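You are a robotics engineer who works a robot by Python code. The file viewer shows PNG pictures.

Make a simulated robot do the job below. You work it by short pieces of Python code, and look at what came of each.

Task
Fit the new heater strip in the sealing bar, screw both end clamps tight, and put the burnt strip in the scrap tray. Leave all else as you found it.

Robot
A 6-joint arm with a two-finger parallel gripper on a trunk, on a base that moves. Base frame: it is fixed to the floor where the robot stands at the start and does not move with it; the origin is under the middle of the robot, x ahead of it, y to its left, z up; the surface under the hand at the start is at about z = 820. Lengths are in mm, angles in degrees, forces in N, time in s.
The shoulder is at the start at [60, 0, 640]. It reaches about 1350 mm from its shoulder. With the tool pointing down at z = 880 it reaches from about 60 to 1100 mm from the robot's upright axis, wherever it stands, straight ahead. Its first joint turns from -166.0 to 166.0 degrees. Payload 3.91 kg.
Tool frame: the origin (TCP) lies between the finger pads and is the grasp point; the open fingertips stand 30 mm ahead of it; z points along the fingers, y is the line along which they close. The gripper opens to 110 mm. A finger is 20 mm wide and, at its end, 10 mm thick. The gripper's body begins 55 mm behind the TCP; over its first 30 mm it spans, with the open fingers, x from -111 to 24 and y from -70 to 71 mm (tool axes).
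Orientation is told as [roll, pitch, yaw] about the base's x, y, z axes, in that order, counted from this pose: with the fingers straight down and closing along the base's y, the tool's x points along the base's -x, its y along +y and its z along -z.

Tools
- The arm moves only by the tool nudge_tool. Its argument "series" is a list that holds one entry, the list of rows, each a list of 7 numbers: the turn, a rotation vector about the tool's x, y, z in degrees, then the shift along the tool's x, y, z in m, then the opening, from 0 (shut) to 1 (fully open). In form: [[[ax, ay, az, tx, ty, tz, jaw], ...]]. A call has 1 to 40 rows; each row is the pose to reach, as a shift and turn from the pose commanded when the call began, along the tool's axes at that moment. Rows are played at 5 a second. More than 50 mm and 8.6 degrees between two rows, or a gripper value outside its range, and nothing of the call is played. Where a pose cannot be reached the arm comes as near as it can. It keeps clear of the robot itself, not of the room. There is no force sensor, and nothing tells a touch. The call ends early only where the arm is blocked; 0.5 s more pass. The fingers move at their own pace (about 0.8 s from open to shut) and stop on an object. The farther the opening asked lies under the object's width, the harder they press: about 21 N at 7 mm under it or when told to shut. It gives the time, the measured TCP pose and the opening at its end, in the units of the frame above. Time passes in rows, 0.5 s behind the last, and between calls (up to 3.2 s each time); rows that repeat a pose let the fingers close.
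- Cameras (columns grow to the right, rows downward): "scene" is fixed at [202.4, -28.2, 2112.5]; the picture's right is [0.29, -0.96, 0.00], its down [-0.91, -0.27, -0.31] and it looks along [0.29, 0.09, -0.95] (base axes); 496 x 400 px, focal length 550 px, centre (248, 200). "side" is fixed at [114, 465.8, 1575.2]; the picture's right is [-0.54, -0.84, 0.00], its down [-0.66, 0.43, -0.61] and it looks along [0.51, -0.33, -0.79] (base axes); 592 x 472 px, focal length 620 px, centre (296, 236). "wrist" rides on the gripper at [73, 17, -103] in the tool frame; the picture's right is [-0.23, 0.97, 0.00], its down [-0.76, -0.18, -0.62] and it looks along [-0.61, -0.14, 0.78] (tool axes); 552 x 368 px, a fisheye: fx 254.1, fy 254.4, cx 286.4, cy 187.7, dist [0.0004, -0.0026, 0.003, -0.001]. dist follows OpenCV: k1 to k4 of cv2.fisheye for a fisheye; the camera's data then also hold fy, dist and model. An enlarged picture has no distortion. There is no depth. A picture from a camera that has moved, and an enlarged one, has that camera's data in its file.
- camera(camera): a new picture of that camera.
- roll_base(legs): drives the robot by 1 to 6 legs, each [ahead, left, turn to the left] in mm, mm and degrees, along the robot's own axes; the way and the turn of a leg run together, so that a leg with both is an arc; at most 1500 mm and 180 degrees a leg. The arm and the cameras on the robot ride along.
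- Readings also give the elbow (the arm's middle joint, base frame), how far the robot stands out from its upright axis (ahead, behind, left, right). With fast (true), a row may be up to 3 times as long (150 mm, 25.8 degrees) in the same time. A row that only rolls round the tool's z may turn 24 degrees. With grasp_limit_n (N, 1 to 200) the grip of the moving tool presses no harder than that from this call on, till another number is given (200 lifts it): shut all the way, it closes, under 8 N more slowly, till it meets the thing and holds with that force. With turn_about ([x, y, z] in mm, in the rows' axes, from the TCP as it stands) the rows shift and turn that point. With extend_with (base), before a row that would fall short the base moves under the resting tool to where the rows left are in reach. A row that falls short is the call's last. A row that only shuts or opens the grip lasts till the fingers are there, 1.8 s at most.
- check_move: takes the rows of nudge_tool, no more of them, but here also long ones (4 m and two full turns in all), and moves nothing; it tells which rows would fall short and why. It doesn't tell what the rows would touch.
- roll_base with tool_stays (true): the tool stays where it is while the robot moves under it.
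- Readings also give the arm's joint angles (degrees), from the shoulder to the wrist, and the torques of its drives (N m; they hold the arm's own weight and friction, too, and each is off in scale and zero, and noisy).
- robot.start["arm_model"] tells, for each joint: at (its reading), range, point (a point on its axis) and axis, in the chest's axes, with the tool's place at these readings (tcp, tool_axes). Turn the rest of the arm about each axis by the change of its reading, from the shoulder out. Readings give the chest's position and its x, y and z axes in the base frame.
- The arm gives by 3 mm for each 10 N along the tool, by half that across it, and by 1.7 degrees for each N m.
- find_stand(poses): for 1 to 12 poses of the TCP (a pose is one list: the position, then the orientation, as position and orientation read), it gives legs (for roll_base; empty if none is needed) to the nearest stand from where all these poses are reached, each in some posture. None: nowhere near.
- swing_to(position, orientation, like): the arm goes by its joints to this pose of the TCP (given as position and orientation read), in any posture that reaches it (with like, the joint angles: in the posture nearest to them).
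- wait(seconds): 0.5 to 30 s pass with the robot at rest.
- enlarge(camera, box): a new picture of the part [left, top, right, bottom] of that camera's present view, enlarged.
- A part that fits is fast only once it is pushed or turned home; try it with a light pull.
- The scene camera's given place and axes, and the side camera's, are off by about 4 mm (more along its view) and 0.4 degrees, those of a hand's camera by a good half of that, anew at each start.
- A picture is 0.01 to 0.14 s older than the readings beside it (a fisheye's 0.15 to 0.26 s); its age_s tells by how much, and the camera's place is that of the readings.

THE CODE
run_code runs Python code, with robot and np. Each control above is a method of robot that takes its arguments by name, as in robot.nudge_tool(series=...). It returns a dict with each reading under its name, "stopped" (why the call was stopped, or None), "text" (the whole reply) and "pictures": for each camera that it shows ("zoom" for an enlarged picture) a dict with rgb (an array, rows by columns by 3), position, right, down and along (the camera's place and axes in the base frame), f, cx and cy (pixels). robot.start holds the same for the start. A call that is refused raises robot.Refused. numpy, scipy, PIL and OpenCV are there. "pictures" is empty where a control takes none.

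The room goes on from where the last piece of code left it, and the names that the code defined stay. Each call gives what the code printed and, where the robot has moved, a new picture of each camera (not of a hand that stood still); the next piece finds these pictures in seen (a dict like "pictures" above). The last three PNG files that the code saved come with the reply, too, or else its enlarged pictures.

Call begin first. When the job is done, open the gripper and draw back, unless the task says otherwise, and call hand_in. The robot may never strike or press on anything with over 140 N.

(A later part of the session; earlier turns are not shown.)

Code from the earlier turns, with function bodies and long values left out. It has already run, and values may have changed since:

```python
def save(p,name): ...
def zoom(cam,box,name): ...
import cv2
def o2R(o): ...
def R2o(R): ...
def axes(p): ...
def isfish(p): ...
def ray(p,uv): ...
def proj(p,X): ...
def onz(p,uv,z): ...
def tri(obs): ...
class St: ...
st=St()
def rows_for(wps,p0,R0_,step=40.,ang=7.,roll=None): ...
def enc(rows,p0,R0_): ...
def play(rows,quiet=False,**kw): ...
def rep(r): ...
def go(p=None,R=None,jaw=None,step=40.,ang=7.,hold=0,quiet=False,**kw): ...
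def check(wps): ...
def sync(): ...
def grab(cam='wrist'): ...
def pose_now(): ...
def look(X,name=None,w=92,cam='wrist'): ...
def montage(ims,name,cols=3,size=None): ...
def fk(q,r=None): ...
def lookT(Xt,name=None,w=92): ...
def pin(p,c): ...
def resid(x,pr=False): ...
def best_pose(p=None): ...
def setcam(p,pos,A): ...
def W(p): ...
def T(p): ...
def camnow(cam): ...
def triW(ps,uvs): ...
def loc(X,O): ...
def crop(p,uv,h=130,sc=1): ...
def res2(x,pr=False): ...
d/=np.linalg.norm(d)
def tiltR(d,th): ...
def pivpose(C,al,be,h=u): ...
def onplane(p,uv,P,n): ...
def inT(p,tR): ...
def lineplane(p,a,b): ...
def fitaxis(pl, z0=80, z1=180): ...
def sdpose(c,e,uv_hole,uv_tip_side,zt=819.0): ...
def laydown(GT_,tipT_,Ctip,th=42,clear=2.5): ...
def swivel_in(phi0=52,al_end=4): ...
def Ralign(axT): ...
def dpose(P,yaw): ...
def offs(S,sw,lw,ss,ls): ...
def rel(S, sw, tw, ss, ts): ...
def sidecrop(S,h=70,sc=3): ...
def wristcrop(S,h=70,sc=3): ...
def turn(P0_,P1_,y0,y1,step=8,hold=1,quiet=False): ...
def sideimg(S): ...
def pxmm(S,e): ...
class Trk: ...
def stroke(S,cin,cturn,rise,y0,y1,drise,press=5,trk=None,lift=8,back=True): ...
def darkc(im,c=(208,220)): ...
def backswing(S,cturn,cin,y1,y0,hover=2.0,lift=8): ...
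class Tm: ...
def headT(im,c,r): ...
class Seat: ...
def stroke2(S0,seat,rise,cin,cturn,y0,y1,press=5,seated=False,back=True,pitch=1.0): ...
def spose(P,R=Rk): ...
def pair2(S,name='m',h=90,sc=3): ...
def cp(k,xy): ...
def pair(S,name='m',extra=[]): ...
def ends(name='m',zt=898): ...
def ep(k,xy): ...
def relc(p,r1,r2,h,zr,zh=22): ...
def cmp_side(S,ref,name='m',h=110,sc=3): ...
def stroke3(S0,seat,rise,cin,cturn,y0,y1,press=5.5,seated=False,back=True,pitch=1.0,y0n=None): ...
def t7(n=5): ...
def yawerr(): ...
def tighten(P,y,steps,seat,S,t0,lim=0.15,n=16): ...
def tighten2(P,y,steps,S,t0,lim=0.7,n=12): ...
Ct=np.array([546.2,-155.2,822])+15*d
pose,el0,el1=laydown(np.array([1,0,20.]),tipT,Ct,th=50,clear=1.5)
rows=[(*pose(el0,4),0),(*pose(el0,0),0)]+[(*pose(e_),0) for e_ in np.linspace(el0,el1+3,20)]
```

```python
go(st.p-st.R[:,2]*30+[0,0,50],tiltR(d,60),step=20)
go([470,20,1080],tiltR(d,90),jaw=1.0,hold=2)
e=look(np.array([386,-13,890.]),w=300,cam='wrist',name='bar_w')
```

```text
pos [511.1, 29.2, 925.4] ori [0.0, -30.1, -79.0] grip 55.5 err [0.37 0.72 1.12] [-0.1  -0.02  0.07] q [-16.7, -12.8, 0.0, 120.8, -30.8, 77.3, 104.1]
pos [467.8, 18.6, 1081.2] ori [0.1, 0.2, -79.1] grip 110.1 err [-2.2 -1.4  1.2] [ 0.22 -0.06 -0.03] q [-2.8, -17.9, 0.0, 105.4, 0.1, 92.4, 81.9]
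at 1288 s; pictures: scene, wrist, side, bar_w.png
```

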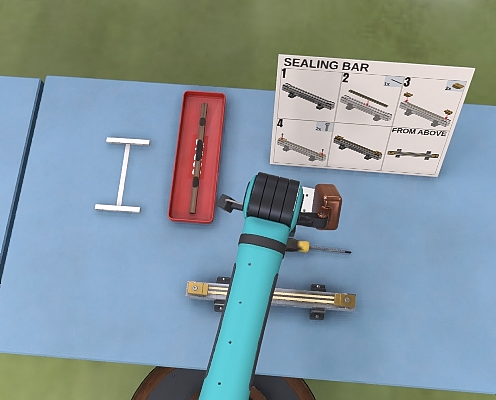

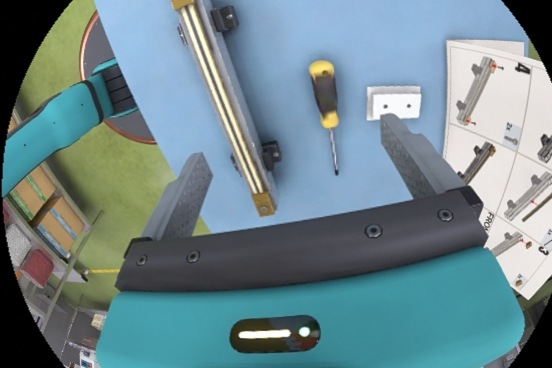

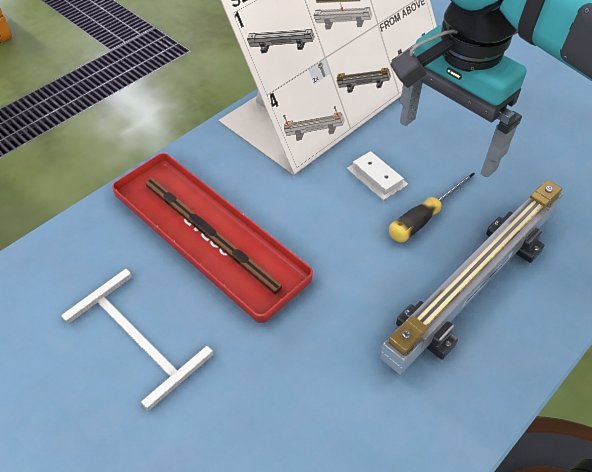

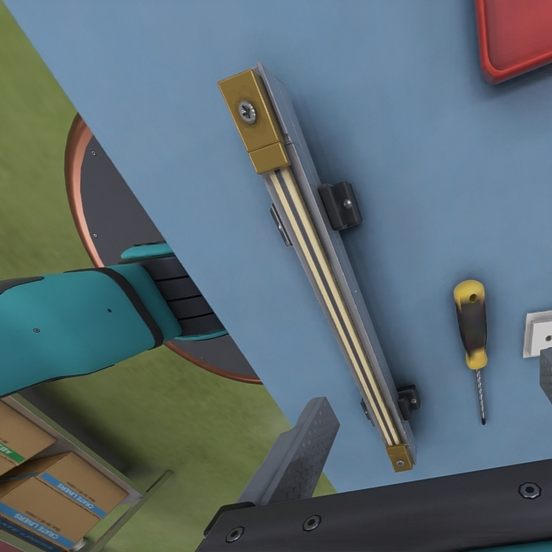

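```python
go([470,20,1150],hold=1)
robot.wait(seconds=5)
now=robot.camera(camera='side')['pictures']['side']['rgb']
montage([robot.start['pictures']['side']['rgb'],now],'m',cols=2)
z1=robot.enlarge(camera='side',box=[365,170,585,385])['pictures']['zoom']['rgb']
z2=robot.enlarge(camera='side',box=[100,140,330,330])['pictures']['zoom']['rgb']
z3=robot.enlarge(camera='scene',box=[265,50,480,185])['pictures']['zoom']['rgb']
montage([z1,z2,z3],'m2',cols=3)
```

```text
pos [468.9, 17.8, 1150.0] ori [0.1, 0.1, -79.1] grip 110.1 err [-1.1 -2.2  0. ] [ 0.12 -0.08 -0.03] q [-2.6, -16.7, 0.0, 97.3, 0.0, 99.3, 81.7]
at 1294 s; pictures: scene, wrist, side, m.png, m2.png
```

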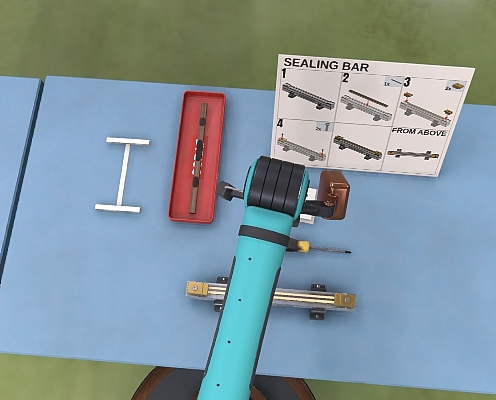

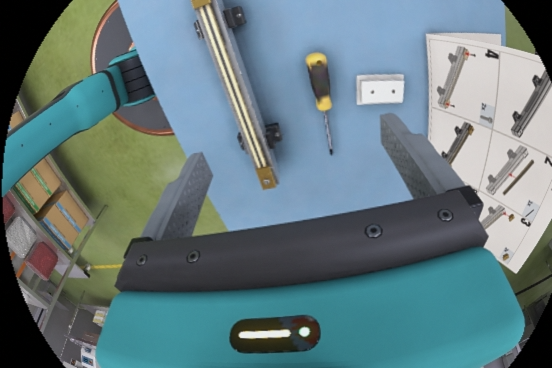

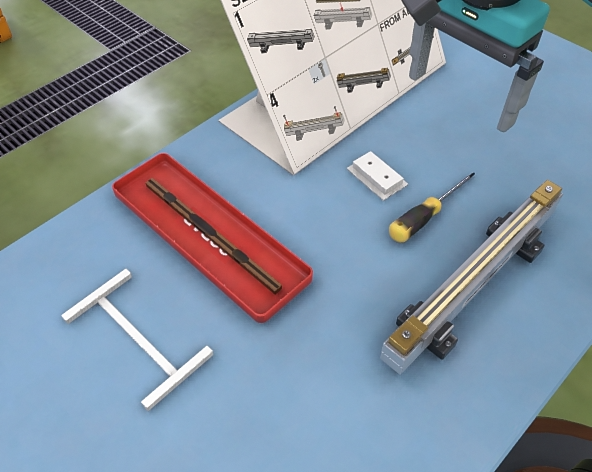

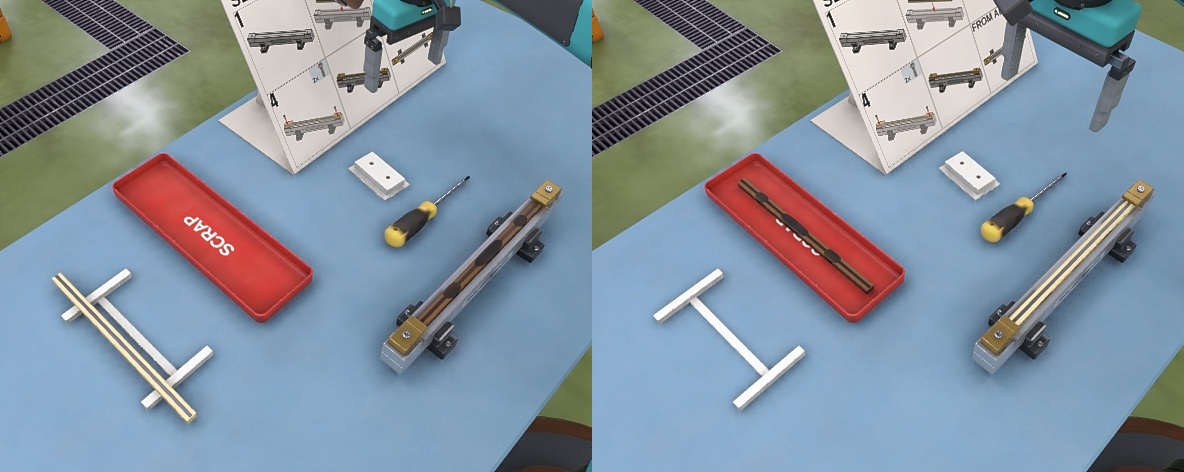

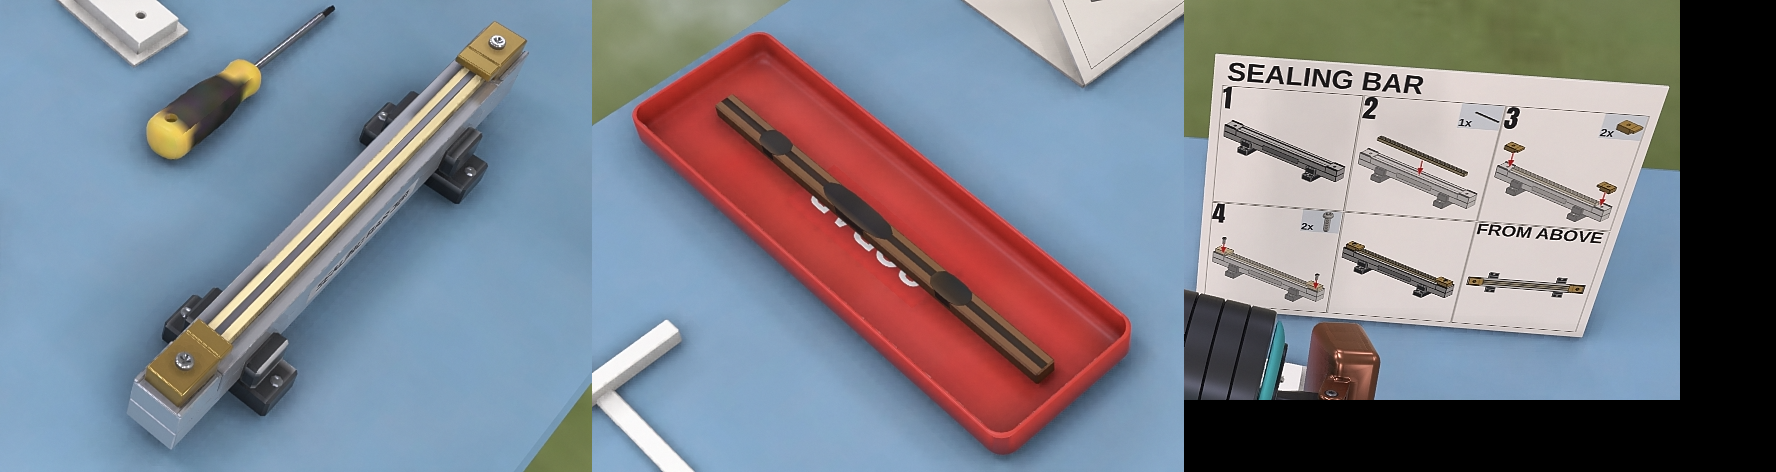

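```python
s0=np.asarray(robot.start['pictures']['side']['rgb']).astype(np.uint8); s1=np.asarray(now).astype(np.uint8)
f=lambda im:cv2.resize(im[165:260,375:485],None,fx=6,fy=6,interpolation=cv2.INTER_CUBIC)
montage([f(s0),f(s1)],'m',cols=2)
print(list(st.pics.keys()))
import os,glob
print(sorted(glob.glob('*.png'),key=os.path.getmtime))
```

```text
['a', 'tip', 'bar_w']
['b.png', 'c.png', 'a.png', 'n.png', 'start_scene.png', 'tip.png', 'bar_w.png', 'm2.png', 'm.png']
at 1294 s; pictures: m.png
```

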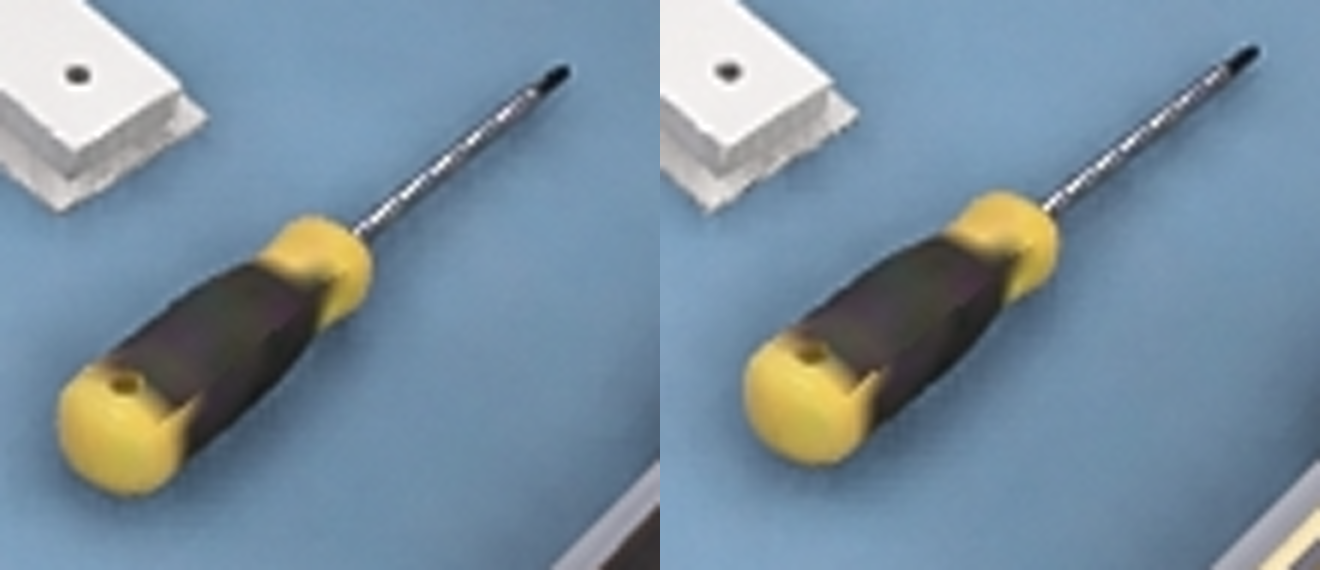

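Request:
hand_in()

```text
Handed in.
```

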